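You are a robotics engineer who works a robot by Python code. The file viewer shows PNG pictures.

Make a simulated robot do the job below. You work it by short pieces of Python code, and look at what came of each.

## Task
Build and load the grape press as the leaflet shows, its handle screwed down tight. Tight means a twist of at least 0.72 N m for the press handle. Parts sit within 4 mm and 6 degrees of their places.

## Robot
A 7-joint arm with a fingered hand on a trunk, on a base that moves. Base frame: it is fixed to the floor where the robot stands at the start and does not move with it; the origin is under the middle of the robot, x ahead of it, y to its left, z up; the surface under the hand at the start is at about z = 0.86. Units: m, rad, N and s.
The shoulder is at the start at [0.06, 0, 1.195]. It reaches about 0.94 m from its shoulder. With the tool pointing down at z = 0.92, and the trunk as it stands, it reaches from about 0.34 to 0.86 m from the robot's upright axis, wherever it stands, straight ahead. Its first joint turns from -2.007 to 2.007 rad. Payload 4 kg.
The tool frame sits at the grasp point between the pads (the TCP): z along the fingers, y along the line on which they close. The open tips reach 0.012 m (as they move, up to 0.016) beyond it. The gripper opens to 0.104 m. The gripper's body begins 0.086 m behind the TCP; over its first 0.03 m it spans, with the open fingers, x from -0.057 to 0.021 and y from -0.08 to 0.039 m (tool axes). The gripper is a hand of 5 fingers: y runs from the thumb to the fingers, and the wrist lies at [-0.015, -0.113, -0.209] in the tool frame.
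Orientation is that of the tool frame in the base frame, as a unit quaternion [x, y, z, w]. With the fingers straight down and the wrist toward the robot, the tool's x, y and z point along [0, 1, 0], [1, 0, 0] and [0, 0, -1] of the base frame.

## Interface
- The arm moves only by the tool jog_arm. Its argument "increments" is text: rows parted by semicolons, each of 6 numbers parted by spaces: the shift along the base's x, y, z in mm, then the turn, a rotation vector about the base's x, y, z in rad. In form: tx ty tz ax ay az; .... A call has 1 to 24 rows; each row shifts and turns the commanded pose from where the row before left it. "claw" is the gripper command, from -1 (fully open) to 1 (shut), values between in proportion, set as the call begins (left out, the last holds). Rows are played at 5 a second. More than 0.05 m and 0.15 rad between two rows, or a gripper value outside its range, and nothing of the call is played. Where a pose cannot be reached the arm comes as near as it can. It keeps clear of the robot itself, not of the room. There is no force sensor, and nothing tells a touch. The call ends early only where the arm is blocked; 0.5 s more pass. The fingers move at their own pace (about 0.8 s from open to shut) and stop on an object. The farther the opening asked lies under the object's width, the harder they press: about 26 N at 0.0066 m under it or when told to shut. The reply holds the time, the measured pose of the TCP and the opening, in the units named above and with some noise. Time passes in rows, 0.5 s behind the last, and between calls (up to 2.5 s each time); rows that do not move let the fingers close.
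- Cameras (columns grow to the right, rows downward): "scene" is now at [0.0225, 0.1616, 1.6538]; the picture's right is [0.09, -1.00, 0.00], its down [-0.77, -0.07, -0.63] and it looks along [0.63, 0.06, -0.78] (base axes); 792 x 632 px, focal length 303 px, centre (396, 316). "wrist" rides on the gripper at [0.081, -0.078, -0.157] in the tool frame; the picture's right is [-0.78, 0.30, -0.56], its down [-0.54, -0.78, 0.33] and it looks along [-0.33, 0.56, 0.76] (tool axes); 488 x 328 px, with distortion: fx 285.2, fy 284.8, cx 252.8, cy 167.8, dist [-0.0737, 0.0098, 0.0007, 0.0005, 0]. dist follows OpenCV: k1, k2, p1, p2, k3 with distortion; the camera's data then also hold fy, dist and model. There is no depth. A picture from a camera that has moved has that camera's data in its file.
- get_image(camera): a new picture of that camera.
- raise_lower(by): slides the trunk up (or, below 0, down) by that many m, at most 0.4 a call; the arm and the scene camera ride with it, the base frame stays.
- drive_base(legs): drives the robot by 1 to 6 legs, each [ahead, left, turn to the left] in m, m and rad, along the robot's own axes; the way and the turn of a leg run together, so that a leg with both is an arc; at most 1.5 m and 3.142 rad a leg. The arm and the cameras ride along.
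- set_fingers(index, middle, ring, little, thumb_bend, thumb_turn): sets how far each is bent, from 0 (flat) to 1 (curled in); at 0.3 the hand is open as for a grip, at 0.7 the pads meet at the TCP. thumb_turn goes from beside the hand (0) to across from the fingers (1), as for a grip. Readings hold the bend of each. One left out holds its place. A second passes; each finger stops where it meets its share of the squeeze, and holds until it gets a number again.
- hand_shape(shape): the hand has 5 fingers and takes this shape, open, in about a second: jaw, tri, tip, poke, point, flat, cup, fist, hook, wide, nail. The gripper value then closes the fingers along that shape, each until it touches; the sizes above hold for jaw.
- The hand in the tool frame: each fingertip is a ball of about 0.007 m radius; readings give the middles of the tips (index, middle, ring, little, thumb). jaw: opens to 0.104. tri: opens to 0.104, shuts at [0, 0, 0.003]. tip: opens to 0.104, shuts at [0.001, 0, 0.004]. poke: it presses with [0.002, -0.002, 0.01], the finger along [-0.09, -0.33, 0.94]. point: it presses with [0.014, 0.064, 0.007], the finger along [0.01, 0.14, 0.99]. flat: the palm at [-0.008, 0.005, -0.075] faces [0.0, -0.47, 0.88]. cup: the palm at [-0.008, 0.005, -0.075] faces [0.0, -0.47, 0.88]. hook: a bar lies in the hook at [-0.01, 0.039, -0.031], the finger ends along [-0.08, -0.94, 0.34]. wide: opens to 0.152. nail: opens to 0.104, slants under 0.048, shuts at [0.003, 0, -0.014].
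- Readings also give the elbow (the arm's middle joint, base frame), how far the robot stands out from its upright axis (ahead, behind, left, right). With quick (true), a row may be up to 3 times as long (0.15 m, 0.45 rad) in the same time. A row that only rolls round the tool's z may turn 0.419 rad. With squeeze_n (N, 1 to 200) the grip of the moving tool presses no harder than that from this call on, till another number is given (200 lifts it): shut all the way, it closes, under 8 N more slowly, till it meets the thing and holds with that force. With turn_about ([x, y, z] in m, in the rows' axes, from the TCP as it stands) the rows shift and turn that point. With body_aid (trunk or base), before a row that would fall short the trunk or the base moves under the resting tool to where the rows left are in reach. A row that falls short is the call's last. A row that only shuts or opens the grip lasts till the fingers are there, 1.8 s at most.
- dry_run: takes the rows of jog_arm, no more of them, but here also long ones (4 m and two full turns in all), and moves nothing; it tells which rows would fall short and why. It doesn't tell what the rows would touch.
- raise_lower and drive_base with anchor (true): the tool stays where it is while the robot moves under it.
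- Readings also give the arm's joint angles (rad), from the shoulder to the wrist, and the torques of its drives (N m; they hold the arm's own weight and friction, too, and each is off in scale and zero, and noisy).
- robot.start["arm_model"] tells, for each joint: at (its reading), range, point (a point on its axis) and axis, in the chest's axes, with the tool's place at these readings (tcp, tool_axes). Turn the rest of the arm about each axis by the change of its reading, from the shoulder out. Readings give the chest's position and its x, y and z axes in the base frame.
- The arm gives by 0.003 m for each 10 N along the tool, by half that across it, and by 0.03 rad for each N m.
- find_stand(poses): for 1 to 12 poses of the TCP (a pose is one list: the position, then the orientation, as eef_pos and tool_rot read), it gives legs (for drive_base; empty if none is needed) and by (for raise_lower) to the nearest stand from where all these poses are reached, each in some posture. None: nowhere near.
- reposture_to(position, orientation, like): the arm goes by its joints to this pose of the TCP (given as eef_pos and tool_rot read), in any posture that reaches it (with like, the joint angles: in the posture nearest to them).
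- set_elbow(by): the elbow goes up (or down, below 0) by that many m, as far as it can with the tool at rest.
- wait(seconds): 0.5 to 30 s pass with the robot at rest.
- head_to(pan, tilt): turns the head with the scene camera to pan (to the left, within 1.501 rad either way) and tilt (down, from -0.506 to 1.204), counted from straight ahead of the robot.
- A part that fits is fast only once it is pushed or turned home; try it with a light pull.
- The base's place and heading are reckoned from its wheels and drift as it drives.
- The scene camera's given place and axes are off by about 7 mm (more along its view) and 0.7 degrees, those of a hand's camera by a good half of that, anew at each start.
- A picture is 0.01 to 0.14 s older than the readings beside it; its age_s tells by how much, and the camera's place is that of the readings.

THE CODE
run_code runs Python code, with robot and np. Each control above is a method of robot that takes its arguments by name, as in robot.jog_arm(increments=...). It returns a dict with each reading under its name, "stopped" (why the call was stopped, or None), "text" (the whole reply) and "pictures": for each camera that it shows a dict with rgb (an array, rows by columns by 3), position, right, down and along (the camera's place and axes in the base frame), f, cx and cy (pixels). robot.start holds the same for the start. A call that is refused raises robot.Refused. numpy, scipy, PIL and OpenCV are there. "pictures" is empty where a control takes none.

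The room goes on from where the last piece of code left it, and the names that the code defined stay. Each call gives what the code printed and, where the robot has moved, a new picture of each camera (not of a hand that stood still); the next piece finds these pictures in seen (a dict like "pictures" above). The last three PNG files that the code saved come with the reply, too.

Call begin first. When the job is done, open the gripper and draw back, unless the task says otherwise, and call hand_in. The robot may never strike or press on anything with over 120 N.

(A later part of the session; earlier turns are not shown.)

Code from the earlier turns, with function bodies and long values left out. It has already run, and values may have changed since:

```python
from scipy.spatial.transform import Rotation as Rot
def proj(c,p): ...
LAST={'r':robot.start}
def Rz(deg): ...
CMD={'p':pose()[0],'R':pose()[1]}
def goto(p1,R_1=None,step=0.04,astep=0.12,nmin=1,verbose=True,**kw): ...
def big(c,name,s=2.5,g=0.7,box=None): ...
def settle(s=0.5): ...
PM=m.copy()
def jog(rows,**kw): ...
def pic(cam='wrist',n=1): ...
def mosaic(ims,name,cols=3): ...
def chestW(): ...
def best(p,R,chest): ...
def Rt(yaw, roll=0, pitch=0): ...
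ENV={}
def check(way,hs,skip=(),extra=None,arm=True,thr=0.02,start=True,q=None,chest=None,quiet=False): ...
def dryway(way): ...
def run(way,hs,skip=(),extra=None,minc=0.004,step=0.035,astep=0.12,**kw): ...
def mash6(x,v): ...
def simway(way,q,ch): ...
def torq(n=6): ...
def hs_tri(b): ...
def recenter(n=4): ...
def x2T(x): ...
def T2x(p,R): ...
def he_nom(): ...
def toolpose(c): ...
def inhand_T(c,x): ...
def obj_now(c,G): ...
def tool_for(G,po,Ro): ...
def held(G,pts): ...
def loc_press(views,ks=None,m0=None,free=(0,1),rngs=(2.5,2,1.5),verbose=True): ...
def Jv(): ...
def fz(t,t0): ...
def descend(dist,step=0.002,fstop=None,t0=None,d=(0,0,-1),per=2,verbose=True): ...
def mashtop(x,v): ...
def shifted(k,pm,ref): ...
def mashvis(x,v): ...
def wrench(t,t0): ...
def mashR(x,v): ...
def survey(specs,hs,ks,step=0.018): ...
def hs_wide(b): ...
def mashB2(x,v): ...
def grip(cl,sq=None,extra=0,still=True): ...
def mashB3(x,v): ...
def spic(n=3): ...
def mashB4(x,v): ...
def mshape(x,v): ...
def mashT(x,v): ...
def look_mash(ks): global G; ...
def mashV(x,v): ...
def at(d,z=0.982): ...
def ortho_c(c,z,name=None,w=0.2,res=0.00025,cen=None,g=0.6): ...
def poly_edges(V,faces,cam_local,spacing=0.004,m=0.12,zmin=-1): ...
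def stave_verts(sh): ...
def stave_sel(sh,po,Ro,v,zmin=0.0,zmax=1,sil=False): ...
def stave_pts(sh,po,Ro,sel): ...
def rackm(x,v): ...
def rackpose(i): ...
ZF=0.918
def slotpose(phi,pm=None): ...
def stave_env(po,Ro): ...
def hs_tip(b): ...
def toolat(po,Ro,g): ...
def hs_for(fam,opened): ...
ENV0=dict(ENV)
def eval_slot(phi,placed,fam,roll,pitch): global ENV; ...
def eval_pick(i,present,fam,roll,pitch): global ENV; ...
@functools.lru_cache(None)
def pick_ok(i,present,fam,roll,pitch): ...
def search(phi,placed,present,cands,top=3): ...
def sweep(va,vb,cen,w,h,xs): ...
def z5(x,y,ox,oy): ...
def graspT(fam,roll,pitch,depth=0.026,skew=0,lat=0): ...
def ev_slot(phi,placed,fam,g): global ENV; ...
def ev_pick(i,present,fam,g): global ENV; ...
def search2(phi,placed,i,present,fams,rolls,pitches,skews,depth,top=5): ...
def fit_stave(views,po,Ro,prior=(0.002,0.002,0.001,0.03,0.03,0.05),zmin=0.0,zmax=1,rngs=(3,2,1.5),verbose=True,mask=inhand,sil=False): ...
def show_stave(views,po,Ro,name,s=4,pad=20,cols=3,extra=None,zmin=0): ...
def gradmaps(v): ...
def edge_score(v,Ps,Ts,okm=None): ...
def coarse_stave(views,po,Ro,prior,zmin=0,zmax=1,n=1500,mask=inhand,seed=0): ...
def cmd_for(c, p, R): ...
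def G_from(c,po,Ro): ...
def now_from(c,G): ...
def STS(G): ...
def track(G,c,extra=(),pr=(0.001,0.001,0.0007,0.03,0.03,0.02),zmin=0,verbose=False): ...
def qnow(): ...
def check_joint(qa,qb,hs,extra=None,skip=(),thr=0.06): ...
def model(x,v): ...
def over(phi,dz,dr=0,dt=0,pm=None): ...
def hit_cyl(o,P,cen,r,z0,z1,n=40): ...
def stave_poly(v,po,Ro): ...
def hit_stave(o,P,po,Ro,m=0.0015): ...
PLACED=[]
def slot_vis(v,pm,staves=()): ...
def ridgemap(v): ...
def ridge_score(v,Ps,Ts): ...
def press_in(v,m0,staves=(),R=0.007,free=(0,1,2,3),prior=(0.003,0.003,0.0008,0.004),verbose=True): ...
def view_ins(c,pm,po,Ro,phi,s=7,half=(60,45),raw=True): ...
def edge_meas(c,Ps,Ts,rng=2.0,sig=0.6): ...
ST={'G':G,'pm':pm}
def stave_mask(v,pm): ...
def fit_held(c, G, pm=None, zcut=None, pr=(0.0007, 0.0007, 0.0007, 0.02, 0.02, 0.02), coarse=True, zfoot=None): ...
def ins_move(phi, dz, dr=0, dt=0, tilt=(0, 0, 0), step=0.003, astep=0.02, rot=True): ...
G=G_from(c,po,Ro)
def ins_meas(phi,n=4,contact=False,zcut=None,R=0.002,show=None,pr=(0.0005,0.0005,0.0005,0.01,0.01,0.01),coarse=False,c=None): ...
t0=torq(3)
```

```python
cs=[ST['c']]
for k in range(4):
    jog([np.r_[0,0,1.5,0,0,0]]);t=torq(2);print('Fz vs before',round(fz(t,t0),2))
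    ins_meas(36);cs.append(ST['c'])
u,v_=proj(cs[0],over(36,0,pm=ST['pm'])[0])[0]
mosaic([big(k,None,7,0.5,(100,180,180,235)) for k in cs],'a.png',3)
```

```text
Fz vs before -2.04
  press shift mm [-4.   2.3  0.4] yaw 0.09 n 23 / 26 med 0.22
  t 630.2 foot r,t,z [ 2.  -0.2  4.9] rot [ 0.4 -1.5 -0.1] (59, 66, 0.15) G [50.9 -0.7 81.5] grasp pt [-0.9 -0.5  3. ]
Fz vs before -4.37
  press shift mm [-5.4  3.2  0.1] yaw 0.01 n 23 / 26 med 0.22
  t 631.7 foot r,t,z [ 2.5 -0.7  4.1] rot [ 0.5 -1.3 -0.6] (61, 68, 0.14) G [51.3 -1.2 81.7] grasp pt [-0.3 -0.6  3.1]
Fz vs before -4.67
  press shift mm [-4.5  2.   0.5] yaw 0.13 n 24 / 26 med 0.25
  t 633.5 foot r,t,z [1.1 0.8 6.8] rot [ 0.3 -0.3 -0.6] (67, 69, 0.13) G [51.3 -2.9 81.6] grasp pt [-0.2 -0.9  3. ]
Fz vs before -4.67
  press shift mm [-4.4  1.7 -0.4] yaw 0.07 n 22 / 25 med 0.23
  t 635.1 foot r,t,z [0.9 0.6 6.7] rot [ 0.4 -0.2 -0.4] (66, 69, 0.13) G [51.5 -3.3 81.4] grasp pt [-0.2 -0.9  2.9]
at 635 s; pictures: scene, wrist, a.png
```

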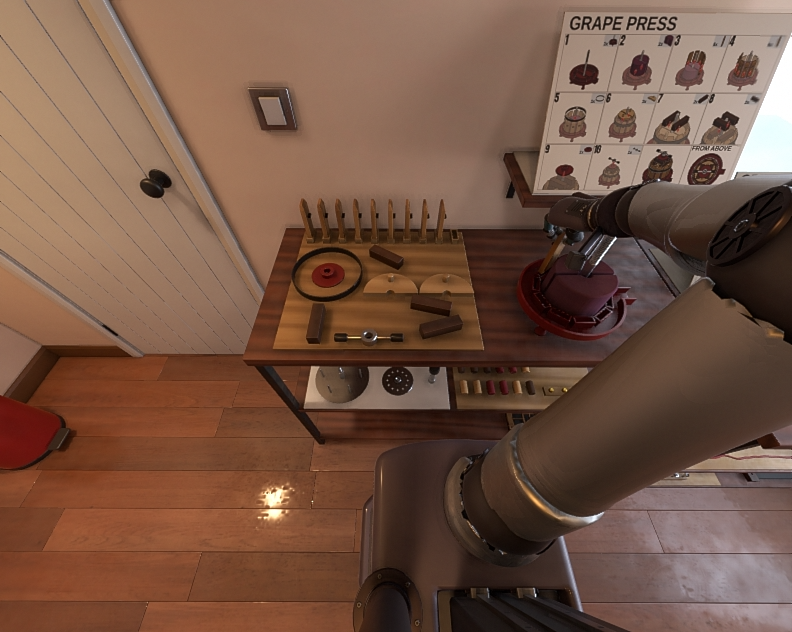

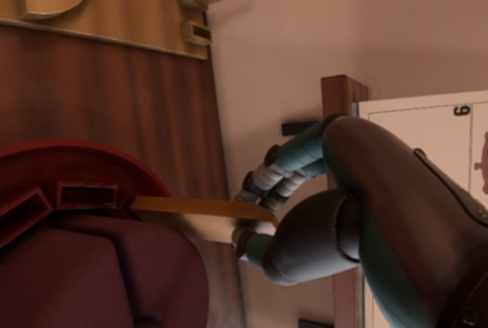

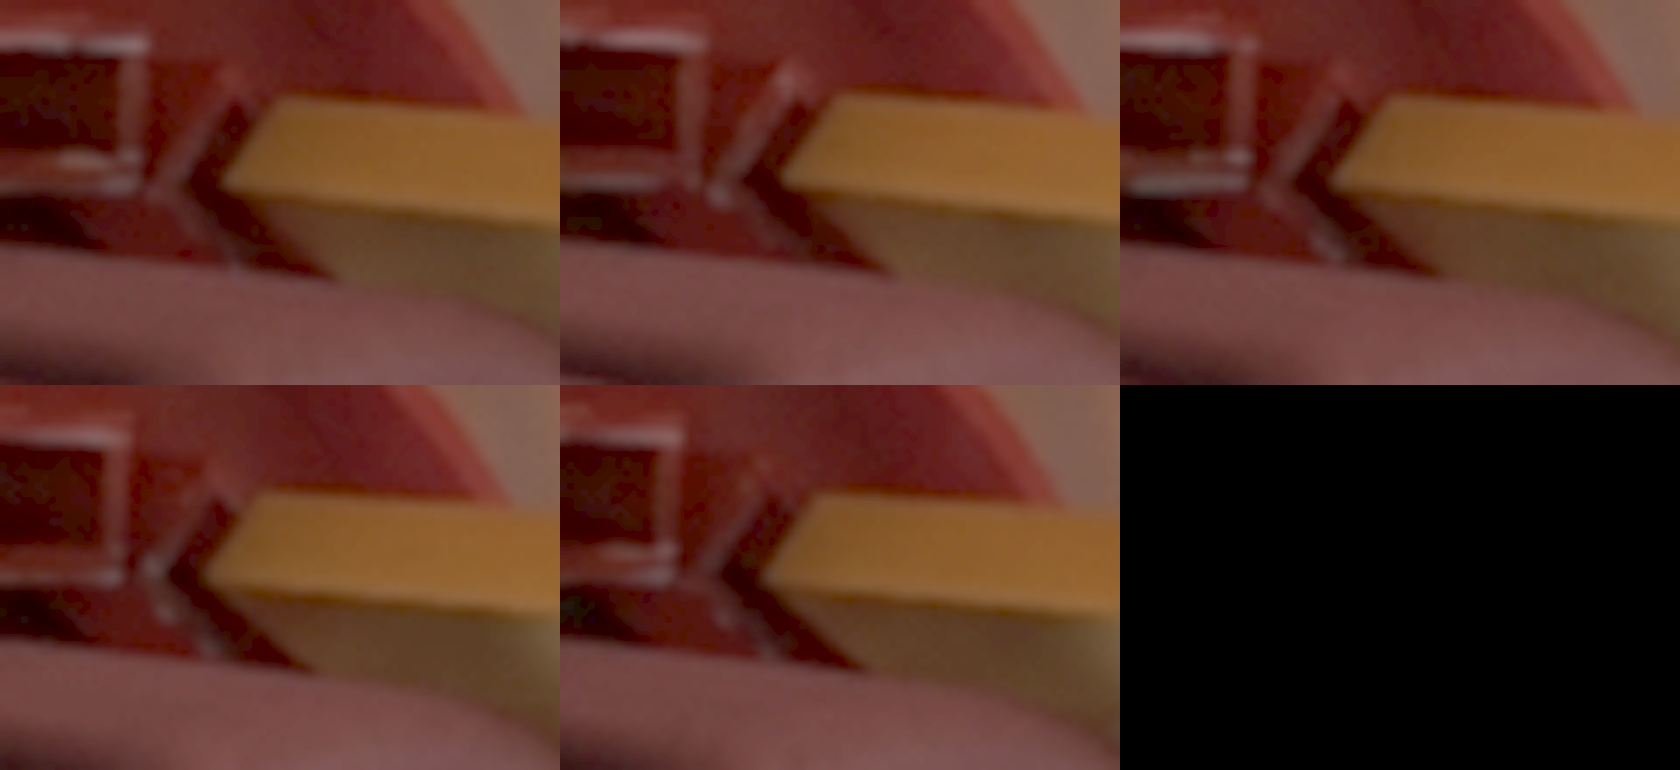

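```python
ST['zoff']=0.0045
def pm_eff(phi):
    pm=ST['pm'].copy();d=ST['c']['position']-over(phi,0,pm=pm)[0];pm[:3]+=d/d[2]*ST['zoff']*np.array([0.93,0.93,1]);return pm
def ins_meas(phi,n=4,contact=False,zcut=None,R=0.002,show=None,pr=(0.0005,0.0005,0.0005,0.01,0.01,0.01),coarse=False,c=None,vp=False):
    c=pic('wrist',n) if c is None else c;G=ST['G']
    pm=press_in(c,ST['pm'],[now_from(c,G)],R=R,verbose=vp)
    po,Ro,inf=fit_held(c,G,pm,zcut=zcut,pr=pr,coarse=coarse)
    ST.update(Gold=G,G=G_from(c,po,Ro),pm=pm,c=c,po=po,Ro=Ro)
    ps,Rs=over(phi,0,pm=pm_eff(phi));e=Rs.inv().apply(po-ps);er=np.degrees((Rs.inv()*Ro).as_rotvec())
    print('  t',LAST['r']['time'],'foot r,t,z',np.round(e*1000,1),'rot',np.round(er,1),inf,'G',np.round(ST['G'][0]*1000,1),'gp',np.round((ST['G'][0]+ST['G'][1].apply([0,0,0.094]))*1000,1),'press',np.round((pm[:3]-PM[:3])*1000,1))
    if show: mosaic(view_ins(c,pm,po,Ro,phi),show,2)
    ST['e']=e;return e,er
def ins_move(phi,dz,dr=0,dt=0,tilt=(0,0,0),step=0.003,astep=0.02,rot=True):
    c=ST['c'];ps,Rs=over(phi,dz,dr,dt,pm_eff(phi));Rs=Rs*Rot.from_rotvec(np.radians(tilt))
    pt,Rt_=toolpose(c);pc,Rc_=c['cmd']
    if not rot: Rs=ST['Ro']
    p,R=tool_for(ST['G'],ps,Rs)
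    goto(pc+(p-pt),(R*Rt_.inv())*Rc_,step=step,astep=astep,verbose=False)
e,er=ins_meas(36)
ins_move(36,0.004,step=0.001);settle();e,er=ins_meas(36)
ins_move(36,0.002,step=0.001,rot=False);settle();e,er=ins_meas(36,show='a.png')
```

```text
t 635.1 foot r,t,z [ 2.6 -2.5  6.7] rot [ 0.5 -0.1 -0.5] (65, 68, 0.13) G [51.7 -3.4 81.2] gp [-0.1 -1.   2.9] press [-4.3  1.7 -0.5]
  t 636.8 foot r,t,z [-1.3  0.2  5. ] rot [0.2 0.3 0.2] (62, 65, 0.12) G [51.8 -3.4 81.2] gp [ 0.  -1.   2.8] press [-4.2  2.6  0.3]
  t 638.3 foot r,t,z [-0.   0.   3.9] rot [0.2 0.5 0.2] (62, 66, 0.14) G [51.3 -3.8 80.5] gp [-0.7 -0.8  2.2] press [-4.9  2.1  0.4]
at 638 s; pictures: scene, wrist, a.png
```

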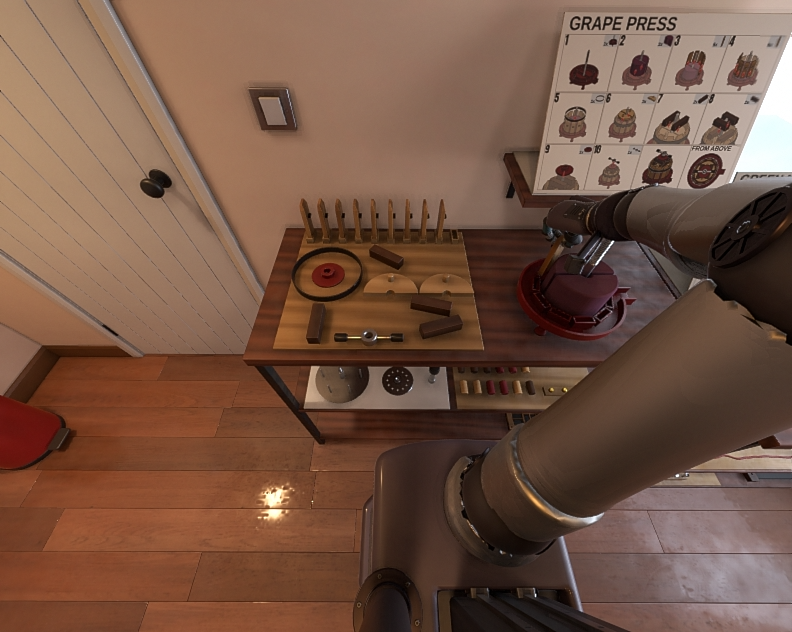

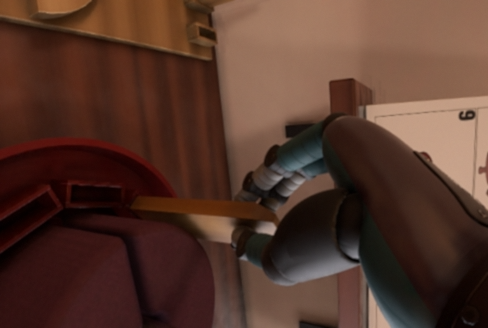

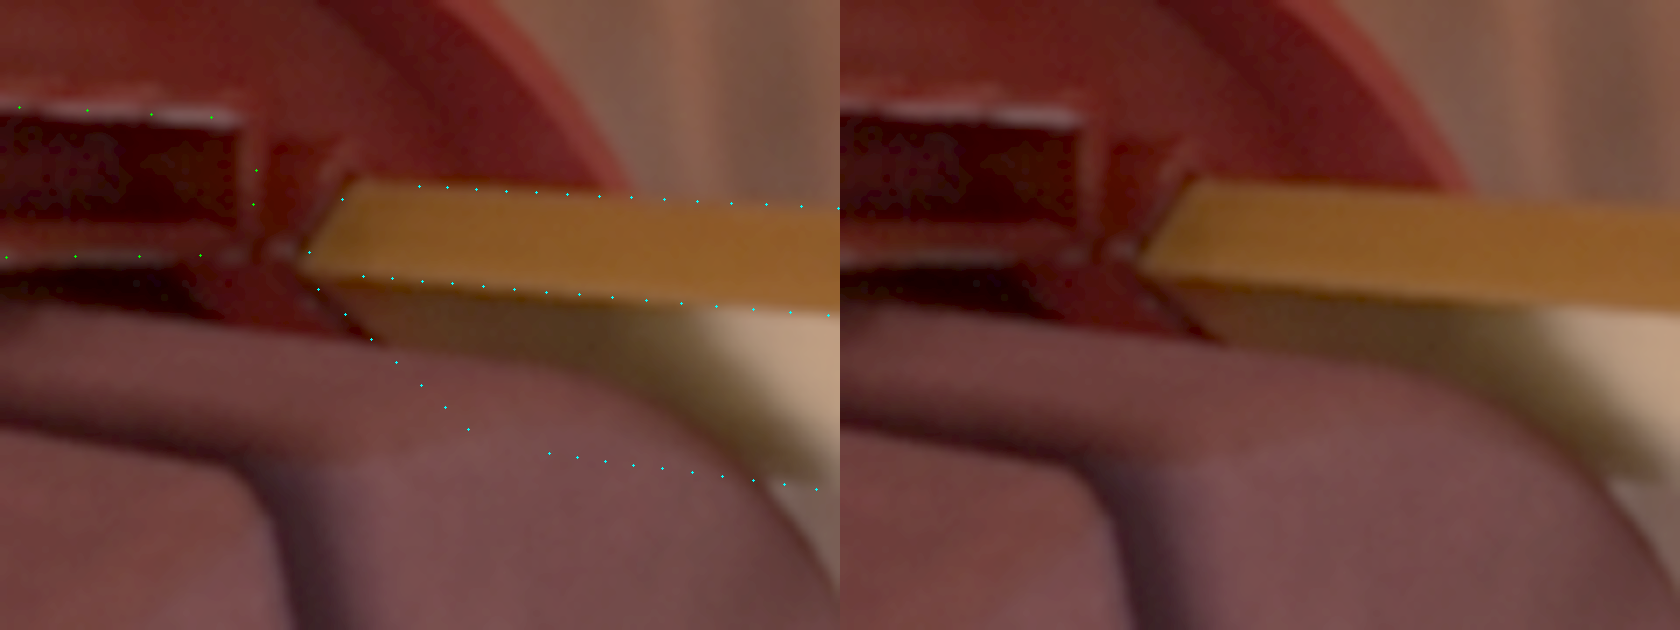

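```python
def over(phi,dz,dr=0,dt=0,pm=None):
    pm=PM if pm is None else pm
    po,Ro=slotpose(phi,pm);return po+Ro.apply([dr,dt,0])+[0,0,dz+pm[2]-ZF],Ro
t1=torq(3)
goto(CMD['p']+[0,0,0.005],step=0.001,verbose=False);t2=torq(3);print('force released',round(fz(t1,t2),2),np.round(wrench(t1,t2),2))
e,er=ins_meas(36)
ins_move(36,0.003,step=0.001,rot=False);e,er=ins_meas(36)
jog([np.r_[0,0,-0.5,0,0,0]]);t0=torq(3)
for k in range(5):
    jog([np.r_[0,0,-0.5,0,0,0]]*2);t=torq(2);f=fz(t,t0);print('F',round(f,2));e,er=ins_meas(36,show='a.png')
    if f>1.5: break
```

```text
force released 4.49 [ 1.83 -0.76  3.45]
  t 642.6 foot r,t,z [-1.   1.7  3.7] rot [ 0.7  0.8 -0. ] (61, 66, 0.12) G [52.4 -4.4 80.3] gp [-0.  -1.1  2.3] press [-3.4  1.4 -0.3]
  t 643.5 foot r,t,z [ 0.1 -0.3  2.4] rot [ 0.7  0.9 -0.1] (63, 67, 0.12) G [52.4 -4.5 80.2] gp [-0.  -1.1  2.3] press [-5.1  1.9 -0.4]
F -0.2
  t 646.9 foot r,t,z [ 0.3 -0.3  1.4] rot [ 0.6  0.8 -0. ] (61, 67, 0.12) G [52.4 -4.5 80.2] gp [ 0.  -1.2  2.2] press [-4.6  2.4 -0.4]
F -0.25
  t 648.4 foot r,t,z [ 0.2 -0.5  0.6] rot [ 0.6  0.8 -0. ] (61, 67, 0.11) G [52.3 -4.5 80.2] gp [ 0.  -1.2  2.1] press [-3.8  2.4 -0.3]
F 0.02
  t 650.0 foot r,t,z [ 0.4 -0.8 -0. ] rot [0.4 0.7 0.1] (62, 67, 0.12) G [52.2 -4.3 80.3] gp [ 0.  -1.2  2.1] press [-4.9  3.4 -0. ]
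F 0.24
  t 651.6 foot r,t,z [ 0.5 -0.2 -0.3] rot [0.3 0.2 0.1] (60, 66, 0.12) G [51.9 -3.5 80.2] gp [-0.1 -1.1  2. ] press [-4.   1.8  0.4]
F 0.01
  t 653.2 foot r,t,z [ 1.4 -0.5 -3.1] rot [ 0.7 -0.1  0.2] (60, 66, 0.11) G [52.4 -3.  80. ] gp [ 0.1 -1.1  2. ] press [-5.   2.5  0.2]
at 653 s; pictures: scene, wrist, a.png
```

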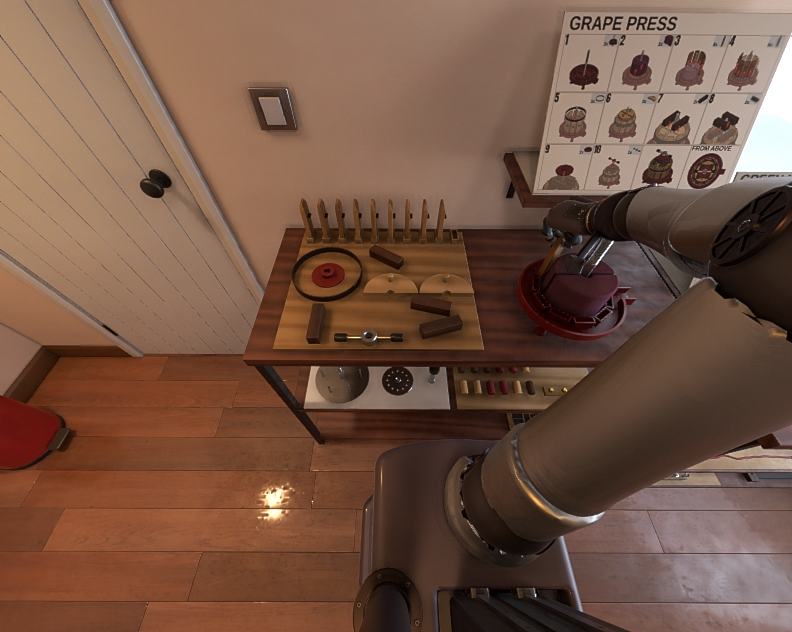

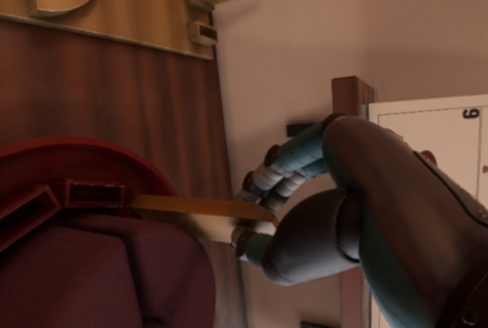

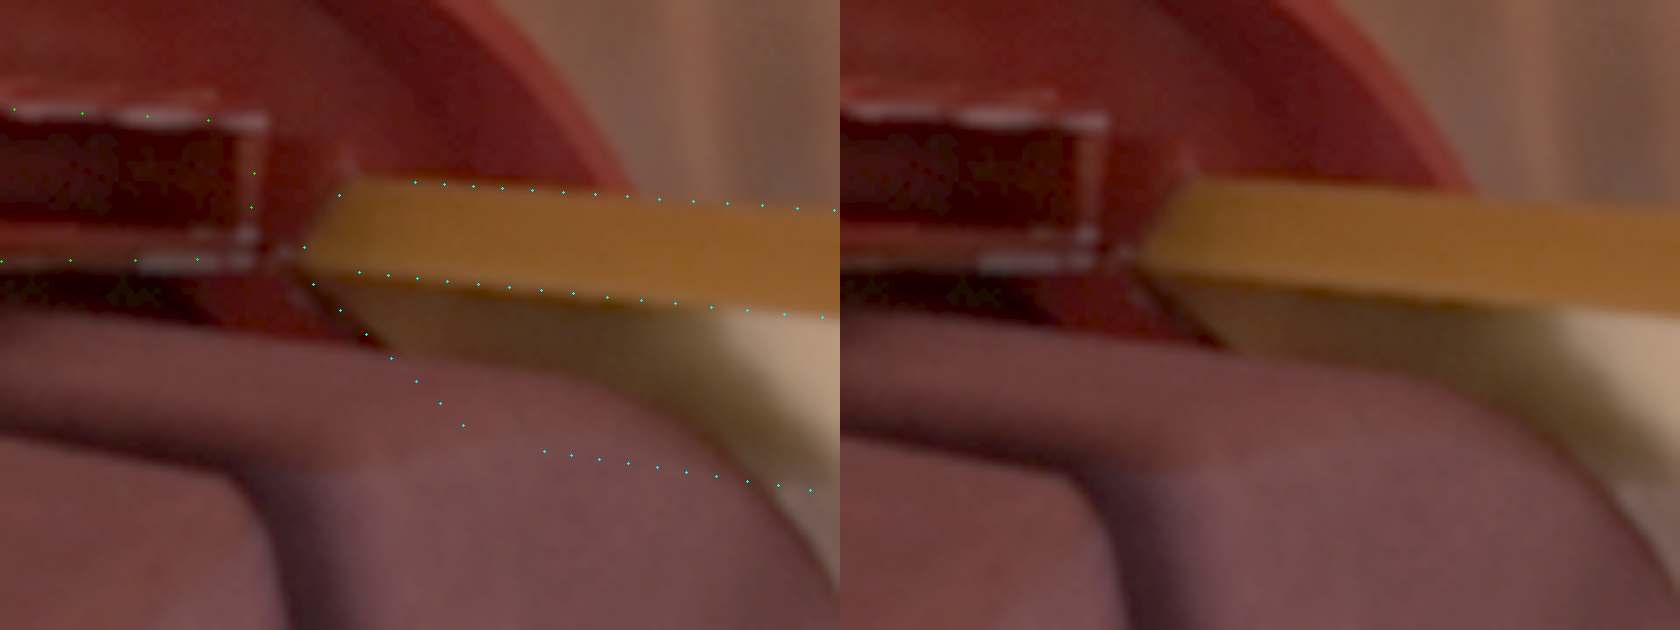

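```python
out=descend(0.022,0.001,fstop=3.0,t0=t0,per=1)
e,er=ins_meas(36,zcut=0.945,show='a.png');print(LAST['r']['fingertips'])
```

```text
descent (mm,F,dz): [(1.0, 0.2, np.float64(0.5)), (2.0, 0.5, np.float64(0.3)), (3.0, 0.6, np.float64(0.9)), (4.0, 0.6, np.float64(0.6)), (5.0, 0.2, np.float64(1.0)), (6.0, 0.5, np.float64(0.8)), (7.0, 0.6, np.float64(1.5)), (8.0, 0.6, np.float64(2.4)), (9.0, 0.9, np.float64(0.9)), (10.0, 0.6, np.float64(1.6)), (11.0, 0.7, np.float64(1.3)), (12.0, 0.6, np.float64(1.9)), (13.0, 0.4, np.float64(1.4)), (14.0, 0.4, np.float64(1.2)), (15.0, 0.7, np.float64(0.5)), (16.0, 0.5, np.float64(1.2)), (17.0, 0.9, np.float64(1.0)), (18.0, 0.7, np.float64(1.6)), (19.0, 1.4, np.float64(-0.0)), (20.0, 1.5, np.float64(0.9)), (21.0, 4.0, np.float64(2.4))]
  t 663.1 foot r,t,z [  2.   -1.1 -23.4] rot [ 0.8  0.1 -0.5] (45, 49, 0.12) G [52.5 -3.2 79.5] gp [-0.2 -1.1  1.6] press [-5.6  2.7  0.7]
[[0.008, 0.0113, 0.0039], [-0.0094, 0.0116, 0.0028], [-0.0254, -0.0044, -0.0647], [-0.0373, -0.006, -0.0701], [0.0, -0.0117, 0.0016]]
at 663 s; pictures: scene, wrist, a.png
```

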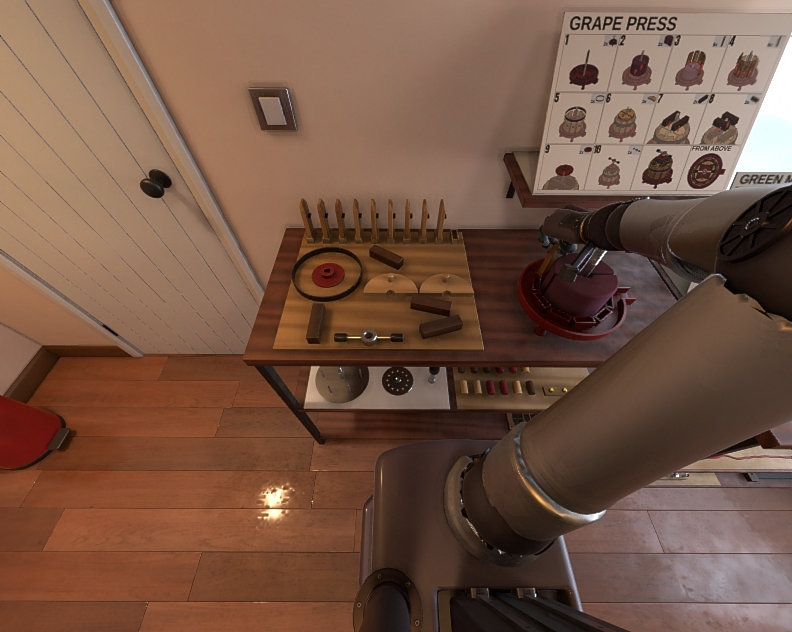

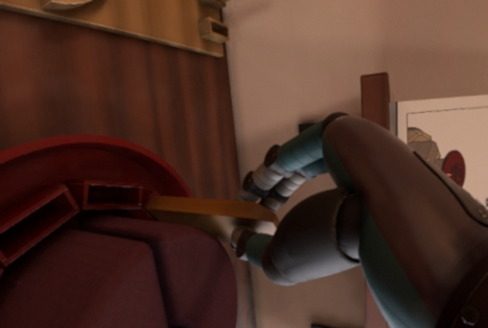

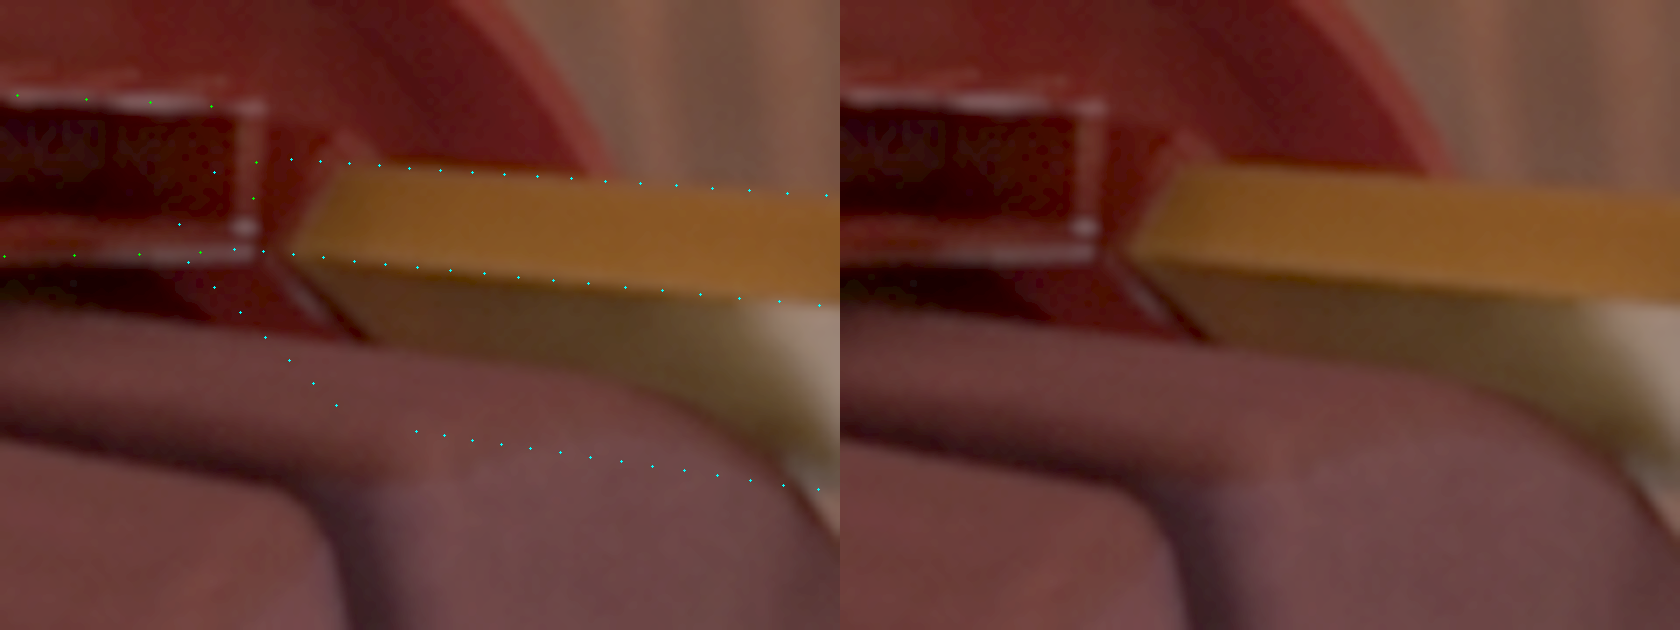

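```python
out=descend(0.002,0.001,fstop=8,t0=t0,per=1)
e,er=ins_meas(36,zcut=0.945)
ST['zoff']=0
for k in range(6):
    jog([np.r_[0,0,1,0,0,0]]);t=torq(1);print('F',round(fz(t,t0),1),end=' ');e,er=ins_meas(36,zcut=0.945)
```

```text
descent (mm,F,dz): [(1.0, 5.2, np.float64(2.8)), (2.0, 5.2, np.float64(3.4))]
  t 664.0 foot r,t,z [  0.9   0.2 -21.9] rot [ 0.9  0.4 -1.1] (46, 48, 0.12) G [52.2 -4.  78.7] gp [-0.8 -1.3  1.1] press [-3.9  1.8  0.5]
F 3.3   t 665.0 foot r,t,z [ -1.6   4.4 -17.2] rot [ 1.2  0.5 -1.2] (43, 47, 0.13) G [52.3 -4.1 78.2] gp [-1.1 -1.3  0.9] press [-4.   2.   0.7]
F 3.0   t 665.8 foot r,t,z [ -1.5   4.5 -17.1] rot [ 1.3  0.5 -1.3] (43, 47, 0.13) G [52.4 -4.1 78.1] gp [-1.1 -1.3  0.8] press [-4.   1.9  0.6]
F 1.6   t 666.8 foot r,t,z [ -1.2   4.1 -17.8] rot [ 1.3  0.5 -1. ] (42, 47, 0.12) G [52.6 -4.  78.3] gp [-0.8 -1.2  1. ] press [-5.5  2.4  0.6]
F 0.6   t 667.6 foot r,t,z [ -1.1   4.  -18.3] rot [ 1.1  0.4 -1.4] (46, 47, 0.11) G [52.8 -4.  78.7] gp [-0.3 -1.3  1.2] press [-5.6  2.5  0.9]
F 0.3   t 668.7 foot r,t,z [ -0.6   3.7 -16.1] rot [ 1.2  0.5 -1.3] (44, 48, 0.12) G [52.8 -4.  78.7] gp [-0.4 -1.3  1.2] press [-5.   2.2  0.5]
F 0.3   t 669.7 foot r,t,z [ -0.4   3.3 -15.8] rot [ 0.9  0.8 -1.3] (45, 49, 0.13) G [52.5 -4.7 79. ] gp [-0.3 -1.3  1.3] press [-5.1  3.2  0.1]
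at 670 s; pictures: scene, wrist
```

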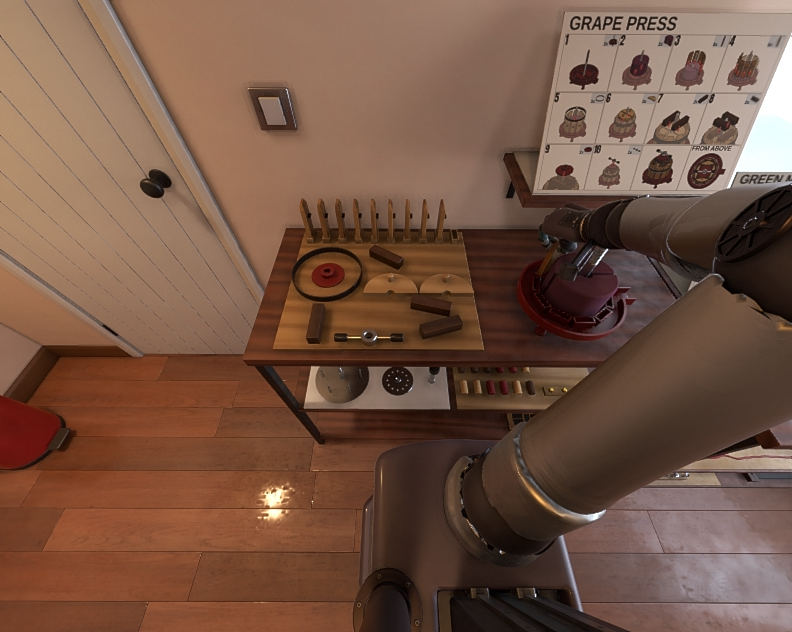

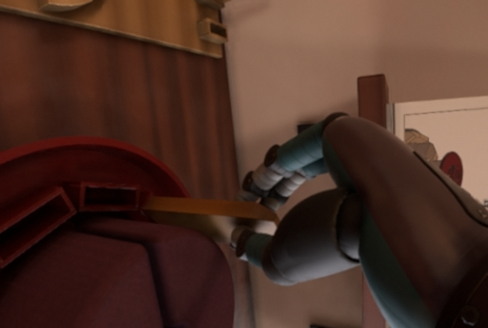

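```python
out=descend(0.006,0.001,fstop=2.5,t0=t0,per=1)
grip(0.55)
c=pic('wrist',4);VS=[c]
PLACED.append(36);ENV['st36']=stave_env(*slotpose(36));ENV0['st36']=ENV['st36'];ENV0.pop('rack9',None)
Rs=slotpose(36)[1]
p0=CMD['p'].copy()
way=[(p0+Rs.apply([0,0.022,0.025]),CMD['R']),(p0+Rs.apply([0,0.05,0.05]),CMD['R'])]
run(way[:1],hs_tri(0.61),step=0.003,minc=-0.004);settle();VS.append(pic('wrist',4))
run(way[1:],hs_tri(0.61),step=0.005,minc=0);settle();VS.append(pic('wrist',4))
mosaic([big(v,None,1.8,0.6) for v in VS[1:]],'a.png',2)
```

```text
descent (mm,F,dz): [(1.0, 0.1, np.float64(1.5)), (2.0, 0.3, np.float64(0.3)), (3.0, 0.5, np.float64(0.9)), (4.0, 1.1, np.float64(1.7)), (5.0, 4.2, np.float64(2.3))]
grip w 0.0249 [0.61, 0.61, 0.95, 0.96, 0.6, 1.0] [[8.2, 18.7, 4.3], [-7.6, 19.1, 4.7], [-24.1, -7.2, -55.7], [-36.6, -7.6, -62.0], [-0.6, -18.8, 3.4]]
clearance: {'st36': (4, 'index', 0), 'mash': (7, 'thumb', 0)} ik err 0.0000 margin 0.54 minq6 0.42 q [ 0.91  0.23  0.42  1.86  0.86  0.45 -2.06]
 cmd [ 0.5419 -0.2053  1.0365] err mm [-0.5  1.1  0.6] deg [0.2 0.4 0.3] w 0.0249 q [ 0.87  0.22  0.37  1.86  0.87  0.48 -2.08]
clearance: {'st36': (6, 'middle', 0)} ik err 0.0000 margin 0.43 minq6 0.46 q [ 0.88  0.12  0.4   1.9   0.83  0.5  -1.98]
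 cmd [ 0.5257 -0.1825  1.0615] err mm [-1.3  1.6  0.3] deg [0.1 0.3 0.3] w 0.0249 q [ 0.86  0.11  0.36  1.9   0.84  0.52 -1.99]
at 680 s; pictures: scene, wrist, a.png
```

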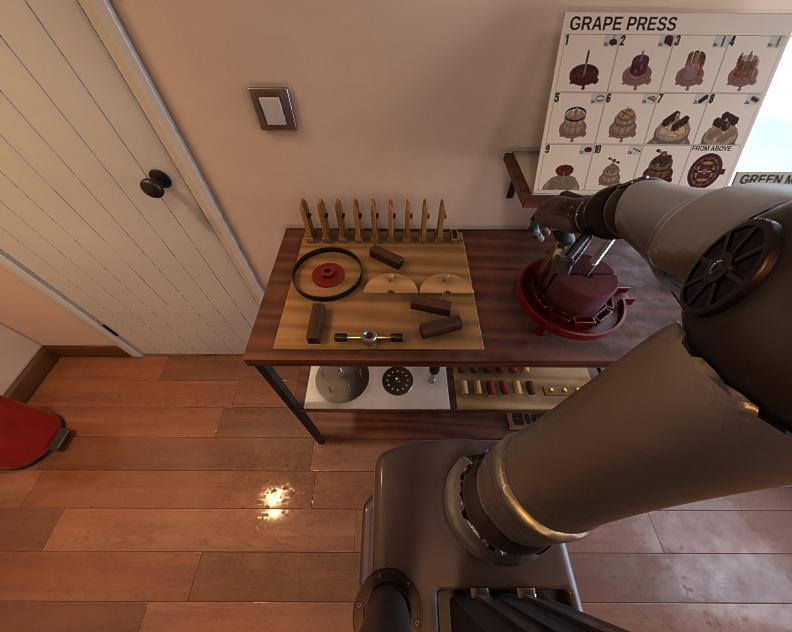

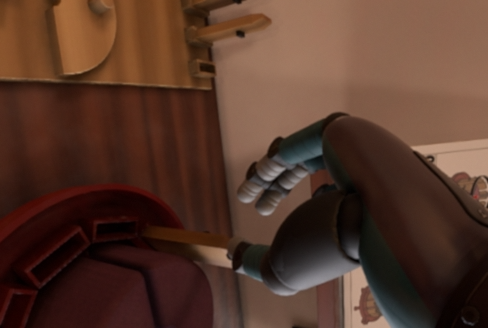

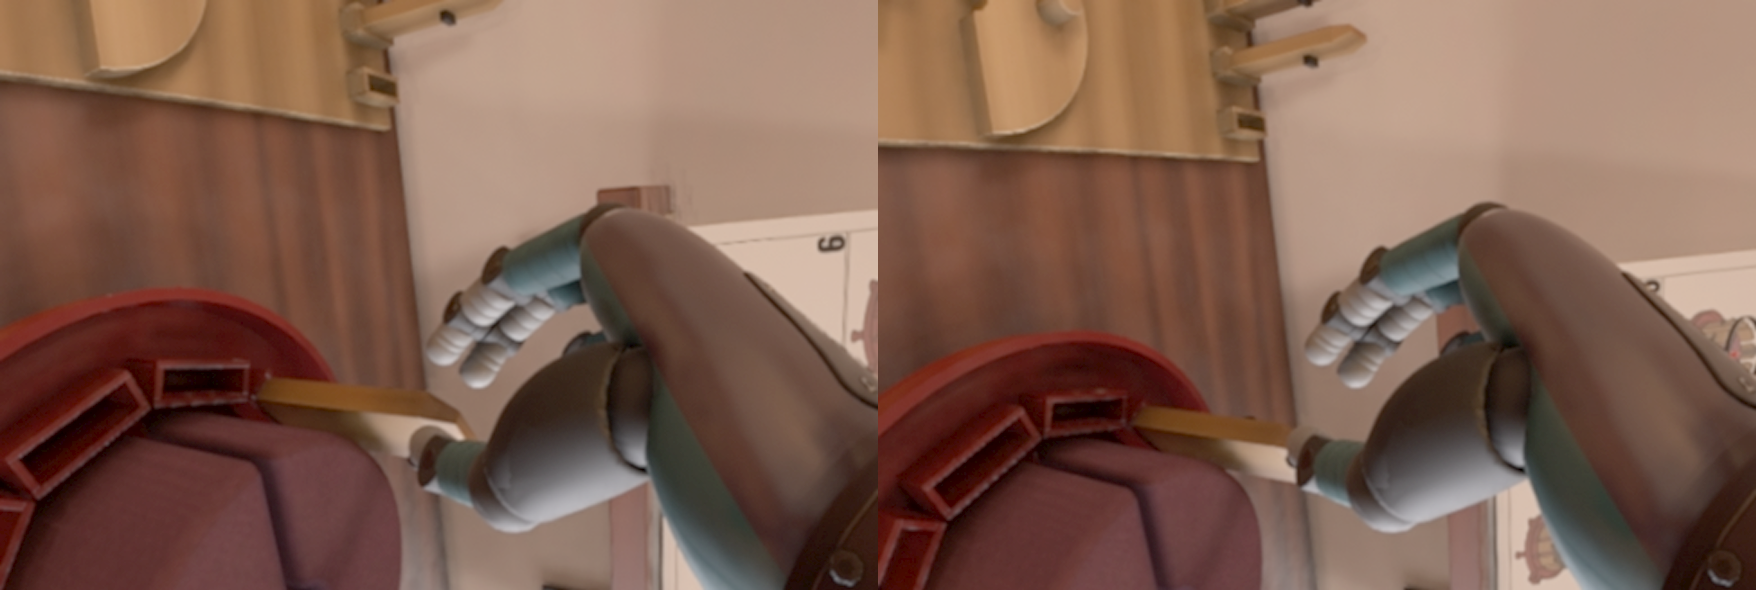

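```python
pm=ST['pm']
for v in VS:
    a=press_in(v,pm,R=0.003);b=press_in(v,a,R=0,prior=(0.01,0.01,0.01,0.02))
    print('   cam',v['position'],'tool(cam)-cmd',np.round((toolpose(v)[0]-v['cmd'][0])*1000,1))
    if v is not VS[0]:
        G_=G_from(v,*slotpose(36,a));PL=PLACED[:];PLACED.clear()
        po,Ro,inf=fit_held(v,G_,a,zcut=0.945,pr=(0.003,0.003,0.003,0.02,0.02,0.02));PLACED.extend(PL)
        ps,Rs=over(36,0,pm=a);print('   seated: foot',np.round(Rs.inv().apply(po-ps)*1000,1),'at rim',np.round(Rs.inv().apply(po+Ro.apply([0,0,0.02])-ps)*1000,1),np.round(np.degrees((Rs.inv()*Ro).as_rotvec()),1),inf)
        if v is VS[1]: mosaic(view_ins(v,a,po,Ro,36,s=4,half=(130,70)),'a.png',1)
```

```text
press shift mm [-4.1  3.   0.9] yaw 0.03 n 24 / 27 med 0.23
  press shift mm [-5.8  3.7  3.7] yaw -0.03 n 24 / 27 med 0.19
   cam [ 0.3945 -0.1492  1.1005] tool(cam)-cmd [-0.1  0.5  1.3]
  press shift mm [-5.1  2.9  0.8] yaw -0.06 n 30 / 33 med 0.22
  press shift mm [-5.5  3.2  1.5] yaw -0.1 n 30 / 33 med 0.2
   cam [ 0.3812 -0.1309  1.1256] tool(cam)-cmd [-0.8  0.8  1.3]
   seated: foot [  1.    1.4 -17.2] at rim [1.1 1.3 2.8] [ 0.3  0.3 -0.2] (52, 58, 0.13)
  press shift mm [-4.4  2.9 -0.4] yaw -0.1 n 31 / 35 med 0.28
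  press shift mm [-4.2  2.6 -0.9] yaw -0.18 n 31 / 35 med 0.25
   cam [ 0.3647 -0.1069  1.1497] tool(cam)-cmd [-1.2  1.7  0.5]
   seated: foot [  0.3   1.5 -18.9] at rim [0.3 1.6 1.1] [-0.3 -0.1 -1.1] (46, 60, 0.13)
at 680 s; pictures: a.png
```

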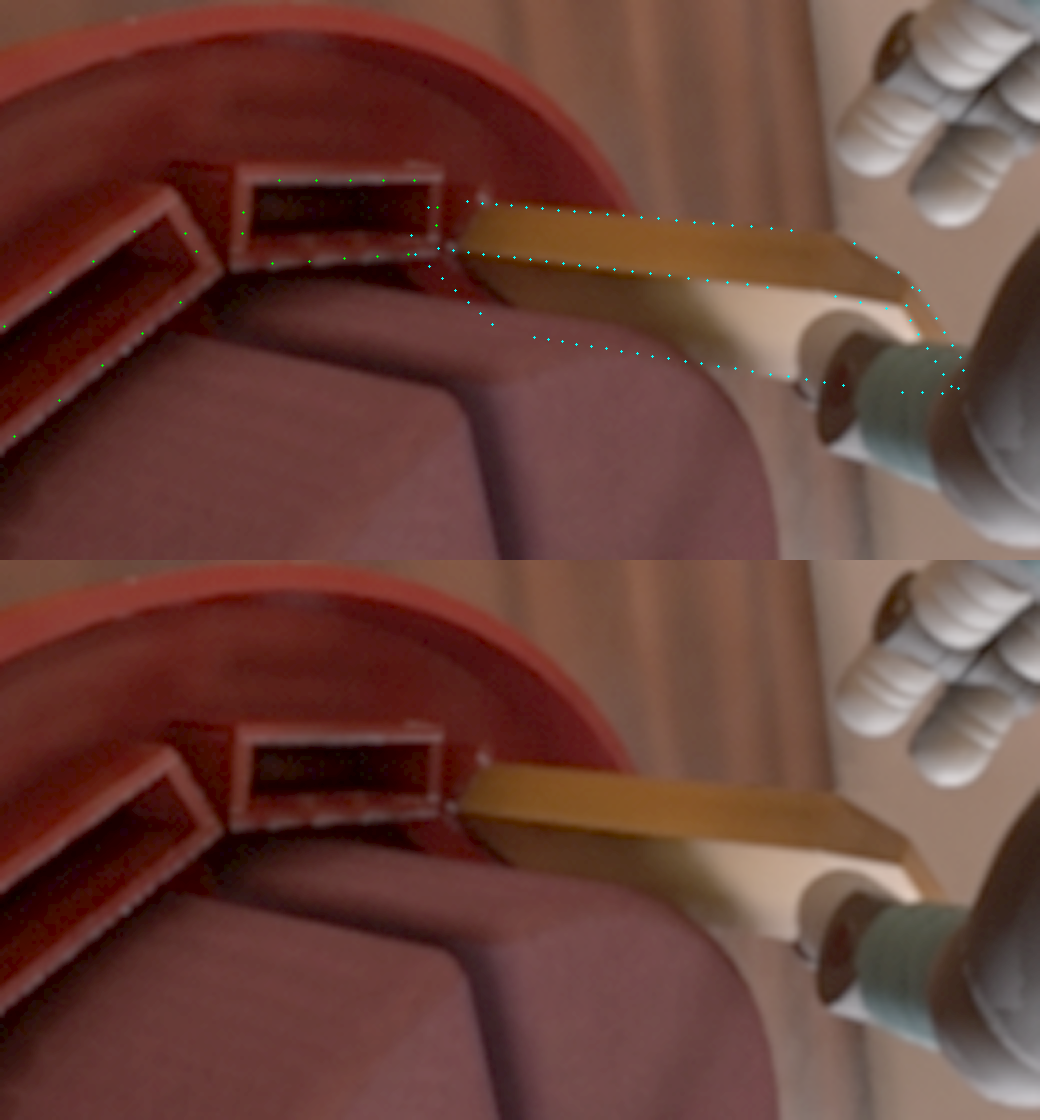

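```python
ST['zoff']=0.0015
ch=chestW()
for fam,i,present in((180,0,range(9)),(0,8,range(9))):
    for roll in((-5,-10,-15,-20) if fam==180 else (-30,-20,-10,15,20)):
        for pitch in(-15,0,10):
            g=graspT(fam,roll,pitch,0.024);w2,p2,R2=ev_pick(i,list(present),fam,g);w,p,R=ev_slot(72,[36],fam,g)
            print(fam,roll,pitch,'slot',round(w[0]*1000),w[1:],best(p,R,ch),'| pick',round(w2[0]*1000),w2[1:],best(p2,R2,ch)[0])
```

```text
180 -5 -15 slot -3 ('leaflet', 'camera') ('ok margin 0.71', array([-0.52,  0.81, -1.  ,  1.41, -0.26,  1.3 ,  1.6 ])) | pick -3 ('rack1', 'thumb') FAIL 0.288
180 -5 0 slot -9 ('leaflet', 'camera') ('ok margin 0.70', array([-0.36,  0.68, -0.87,  1.39, -0.15,  1.31,  1.52])) | pick 6 ('rack1', 'thumb') FAIL 0.435
180 -5 10 slot 5 ('leaflet', 'camera') ('ok margin 0.68', array([-0.23,  0.62, -0.77,  1.37, -0.07,  1.32,  1.45])) | pick 11 ('wall', 'palm') FAIL 0.476
180 -10 -15 slot -7 ('leaflet', 'camera') ('ok margin 0.64', array([-0.6 ,  1.15, -1.47,  1.34,  0.23,  1.37,  1.19])) | pick -3 ('rack1', 'thumb') FAIL 0.192
180 -10 0 slot -25 ('leaflet', 'camera') ('ok margin 0.60', array([-0.31,  0.73, -0.84,  1.31, -0.14,  1.4 ,  1.45])) | pick 5 ('rack1', 'thumb') FAIL 0.309
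180 -10 10 slot -12 ('leaflet', 'camera') ('ok margin 0.58', array([-0.19,  0.67, -0.75,  1.29, -0.06,  1.43,  1.4 ])) | pick 12 ('rack1', 'thumb') FAIL 0.406
180 -15 -15 slot -10 ('leaflet', 'camera') ('ok margin 0.57', array([-0.56,  1.15, -1.43,  1.28,  0.19,  1.44,  1.15])) | pick -3 ('rack1', 'thumb') FAIL 0.075
180 -15 0 slot -35 ('leaflet', 'camera') ('ok margin 0.51', array([-0.27,  0.78, -0.83,  1.23, -0.13,  1.5 ,  1.39])) | pick 5 ('rack1', 'thumb') FAIL 0.217
180 -15 10 slot -29 ('leaflet', 'camera') ('ok margin 0.48', array([-0.14,  0.73, -0.73,  1.2 , -0.05,  1.53,  1.35])) | pick 12 ('rack1', 'thumb') FAIL 0.294
180 -20 -15 slot -8 ('ledge', 'camera') ('ok margin 0.50', array([-0.51,  1.15, -1.39,  1.21,  0.16,  1.5 ,  1.1 ])) | pick -5 ('rack1', 'thumb') ok margin 0.10
180 -20 0 slot -30 ('leaflet', 'camera') ('ok margin 0.42', array([-0.23,  0.83, -0.83,  1.15, -0.12,  1.59,  1.32])) | pick 5 ('rack1', 'thumb') FAIL 0.067
180 -20 10 slot -32 ('leaflet', 'camera') ('ok margin 0.38', array([-0.11,  0.79, -0.72,  1.11, -0.04,  1.63,  1.31])) | pick 12 ('rack1', 'thumb') FAIL 0.171
0 -30 -15 slot 1 ('rod', 'palm') ('ok margin 0.47', array([ 0.4 ,  0.56, -0.53,  1.6 , -1.9 , -1.54,  0.36])) | pick -112 ('wall', 'camera') FAIL 0.348
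0 -30 0 slot 14 ('mash', 'thumb') ('ok margin 0.54', array([ 1.41,  0.54,  0.97,  1.7 ,  0.42,  0.87, -2.25])) | pick -126 ('wall', 'camera') FAIL 0.355
0 -30 10 slot 17 ('mash', 'thumb') ('ok margin 0.68', array([ 1.28,  0.4 ,  0.83,  1.75,  0.41,  0.76, -2.16])) | pick -133 ('wall', 'camera') FAIL 0.357
0 -20 -15 slot -10 ('rod', 'wrist') ('ok margin 0.62', array([ 1.02,  0.59,  0.39,  1.48,  0.77,  1.32, -2.38])) | pick -96 ('wall', 'camera') FAIL 0.293
0 -20 0 slot 12 ('rod', 'wrist') ('ok margin 0.72', array([ 1.23,  0.55,  0.8 ,  1.56,  0.37,  1.04, -2.08])) | pick -106 ('wall', 'camera') FAIL 0.297
0 -20 10 slot 18 ('mash', 'thumb') ('ok margin 0.76', array([ 1.1 ,  0.45,  0.68,  1.6 ,  0.3 ,  0.96, -1.98])) | pick -110 ('wall', 'camera') FAIL 0.298
0 -10 -15 slot -17 ('rod', 'wrist') ('ok margin 0.70', array([ 1.25,  0.78,  0.86,  1.36,  0.36,  1.31, -1.97])) | pick -76 ('wall', 'camera') FAIL 0.228
0 -10 0 slot 6 ('rod', 'wrist') ('ok margin 0.79', array([ 1.11,  0.61,  0.71,  1.41,  0.3 ,  1.22, -1.91])) | pick -81 ('wall', 'camera') FAIL 0.227
0 -10 10 slot 18 ('mash', 'thumb') ('ok margin 0.84', array([ 0.99,  0.53,  0.61,  1.44,  0.21,  1.16, -1.83])) | pick -83 ('wall', 'camera') FAIL 0.226
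0 15 -15 slot -3 ('st36', 'ring') ('ok margin 0.35', array([ 1.05,  0.97,  0.81,  1.02,  0.25,  1.65, -1.54])) | pick -13 ('wall', 'camera') ok margin 0.57
0 15 0 slot -1 ('st36', 'ring') ('ok margin 0.34', array([ 0.91,  0.87,  0.66,  1.01,  0.15,  1.67, -1.53])) | pick -6 ('wall', 'camera') ok margin 0.70
0 15 10 slot 0 ('ledge', 'palm') ('ok margin 0.34', array([ 0.8 ,  0.81,  0.55,  1.01,  0.08,  1.67, -1.53])) | pick -3 ('wall', 'camera') ok margin 0.76
0 20 -15 slot -6 ('st36', 'ring') ('ok margin 0.28', array([ 1.02,  1.01,  0.82,  0.95,  0.22,  1.72, -1.45])) | pick -3 ('rack7', 'thumb') ok margin 0.70
0 20 0 slot -5 ('st36', 'ring') ('ok margin 0.25', array([ 0.88,  0.93,  0.67,  0.92,  0.12,  1.76, -1.46])) | pick 5 ('rack7', 'thumb') ok margin 0.83
0 20 10 slot -5 ('ledge', 'palm') ('ok margin 0.24', array([ 0.78,  0.88,  0.58,  0.91,  0.04,  1.77, -1.47])) | pick 12 ('rack7', 'thumb') ok margin 0.89
at 680 s; pictures: none, as the robot has not moved
```

```python
SP=np.array([0.655,0.04,0.879]);SR=Rz(-55)
gA=graspT(0,25,0,0.024);gB=graspT(0,-30,0,0.024)
pg,Rg=toolat(*rackpose(8),gA)
way=[(np.array([0.54,-0.10,1.10]),Rt(30,-30)),(np.array([0.62,0.02,1.10]),Rt(-45,-25)),(np.array([0.66,0.02,1.09]),Rt(-80,15)),(pg+[0,0,0.06],Rg)]
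w2=[(pg,Rg),(pg+[0,0,0.04],Rg),toolat(SP+[0,0,0.04],SR,gA),toolat(SP,SR,gA),toolat(SP+[0,0,0.05],SR,gA),toolat(SP+[0,0,0.05],SR,gB),toolat(SP,SR,gB),toolat(SP+[0,0,0.08],SR,gB),toolat(np.array([0.56,-0.06,0.975]),Rz(30),gB),toolat(*over(72,0.03,0.02,0.03),gB),toolat(*over(72,0.01,0,0),gB),toolat(*over(72,-0.019,0,0),gB)]
[print(o) for o in simway([(CMD['p'],CMD['R'])]+way+w2,qnow(),chestW())[0]]
check(way,hs_tri(0.6),thr=0.04);check(way[-1:]+w2,hs_tri(0.6),thr=0.04,start=False,arm=False);print(dryway(way))
```

```text
[0] amp 1.0 mg 0.35 q6min 0.46 e 0.000 q [ 0.61  0.03  0.39  1.85  0.23  0.48 -1.09]
[1] amp 1.2 mg 0.35 q6min 0.46 e 0.000 q [-0.13  0.64  0.28  1.04 -0.92  1.57  1.04]
[2] amp 0.4 mg 0.45 q6min 1.32 e 0.000 q [-0.1   0.55  0.2   1.19 -0.81  1.32  1.93]
[3] amp 1.4 mg 0.70 q6min 1.28 e 0.000 q [-0.15  0.85  0.13  0.89 -0.87  1.28  2.16]
[4] amp 0.8 mg 0.74 q6min 1.18 e 0.000 q [-0.16  0.89  0.11  0.98 -0.9   1.18  2.26]
[5] amp 0.7 mg 0.76 q6min 1.20 e 0.000 q [-0.15  0.86  0.12  0.93 -0.88  1.25  2.19]
[6] amp 2.0 mg 0.74 q6min 0.63 e 0.000 q [ 0.02  0.42  0.24  1.65 -0.95  0.63  1.94]
[7] amp 0.9 mg 0.75 q6min 0.56 e 0.000 q [-0.02  0.48  0.18  1.69 -1.06  0.56  2.08]
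[8] amp 0.9 mg 0.73 q6min 0.58 e 0.000 q [ 0.03  0.41  0.25  1.63 -0.93  0.65  1.91]
[9] amp 1.9 mg 0.26 q6min 0.74 e 0.000 q [-0.22  0.96  0.22  0.71 -0.95  1.75  1.11]
[10] amp 0.7 mg 0.27 q6min 1.67 e 0.000 q [-0.21  0.99  0.23  0.8  -0.94  1.67  1.2 ]
[11] amp 0.9 mg 0.21 q6min 1.69 e 0.000 q [-0.22  0.95  0.22  0.64 -0.96  1.8   1.05]
[12] amp 2.5 mg 0.28 q6min 0.38 e 0.000 q [ 0.71  0.11  0.65  1.87 -0.13  0.38 -0.7 ]
[13] amp 2.4 mg 0.42 q6min 0.39 e 0.000 q [ 1.39  0.31  0.87  1.74  0.63  1.   -2.31]
[14] amp 1.2 mg 0.58 q6min 0.97 e 0.000 q [ 1.32  0.44  0.82  1.66  0.54  0.97 -2.29]
[15] amp 0.8 mg 0.63 q6min 0.90 e 0.000 q [ 1.31  0.48  0.82  1.7   0.54  0.9  -2.33]
clearance: {'wall': (27, 'camera', 3), 'rack8': (28, 'middle', 3), 'rack7': (37, 'thumb', 3), 'st36': (37, 'middle', 0), 'ledge': (39, 'middle', 0)} ik err 0.0000 margin 0.35 minq6 0.46 q [-0.32  0.85 -0.24  0.89 -0.57  1.2   2.06]
clearance: {'rack7': (5, 'thumb', 0), 'rack8': (6, 'middle', 0), 'mash': (10, 'thumb', 11), 'st36': (24, 'thumb', 11), 'rod': (24, 'wrist', 11), 'wall': (27, 'camera', 0)} 
every row is in reach
at 680 s; pictures: scene, wrist
```

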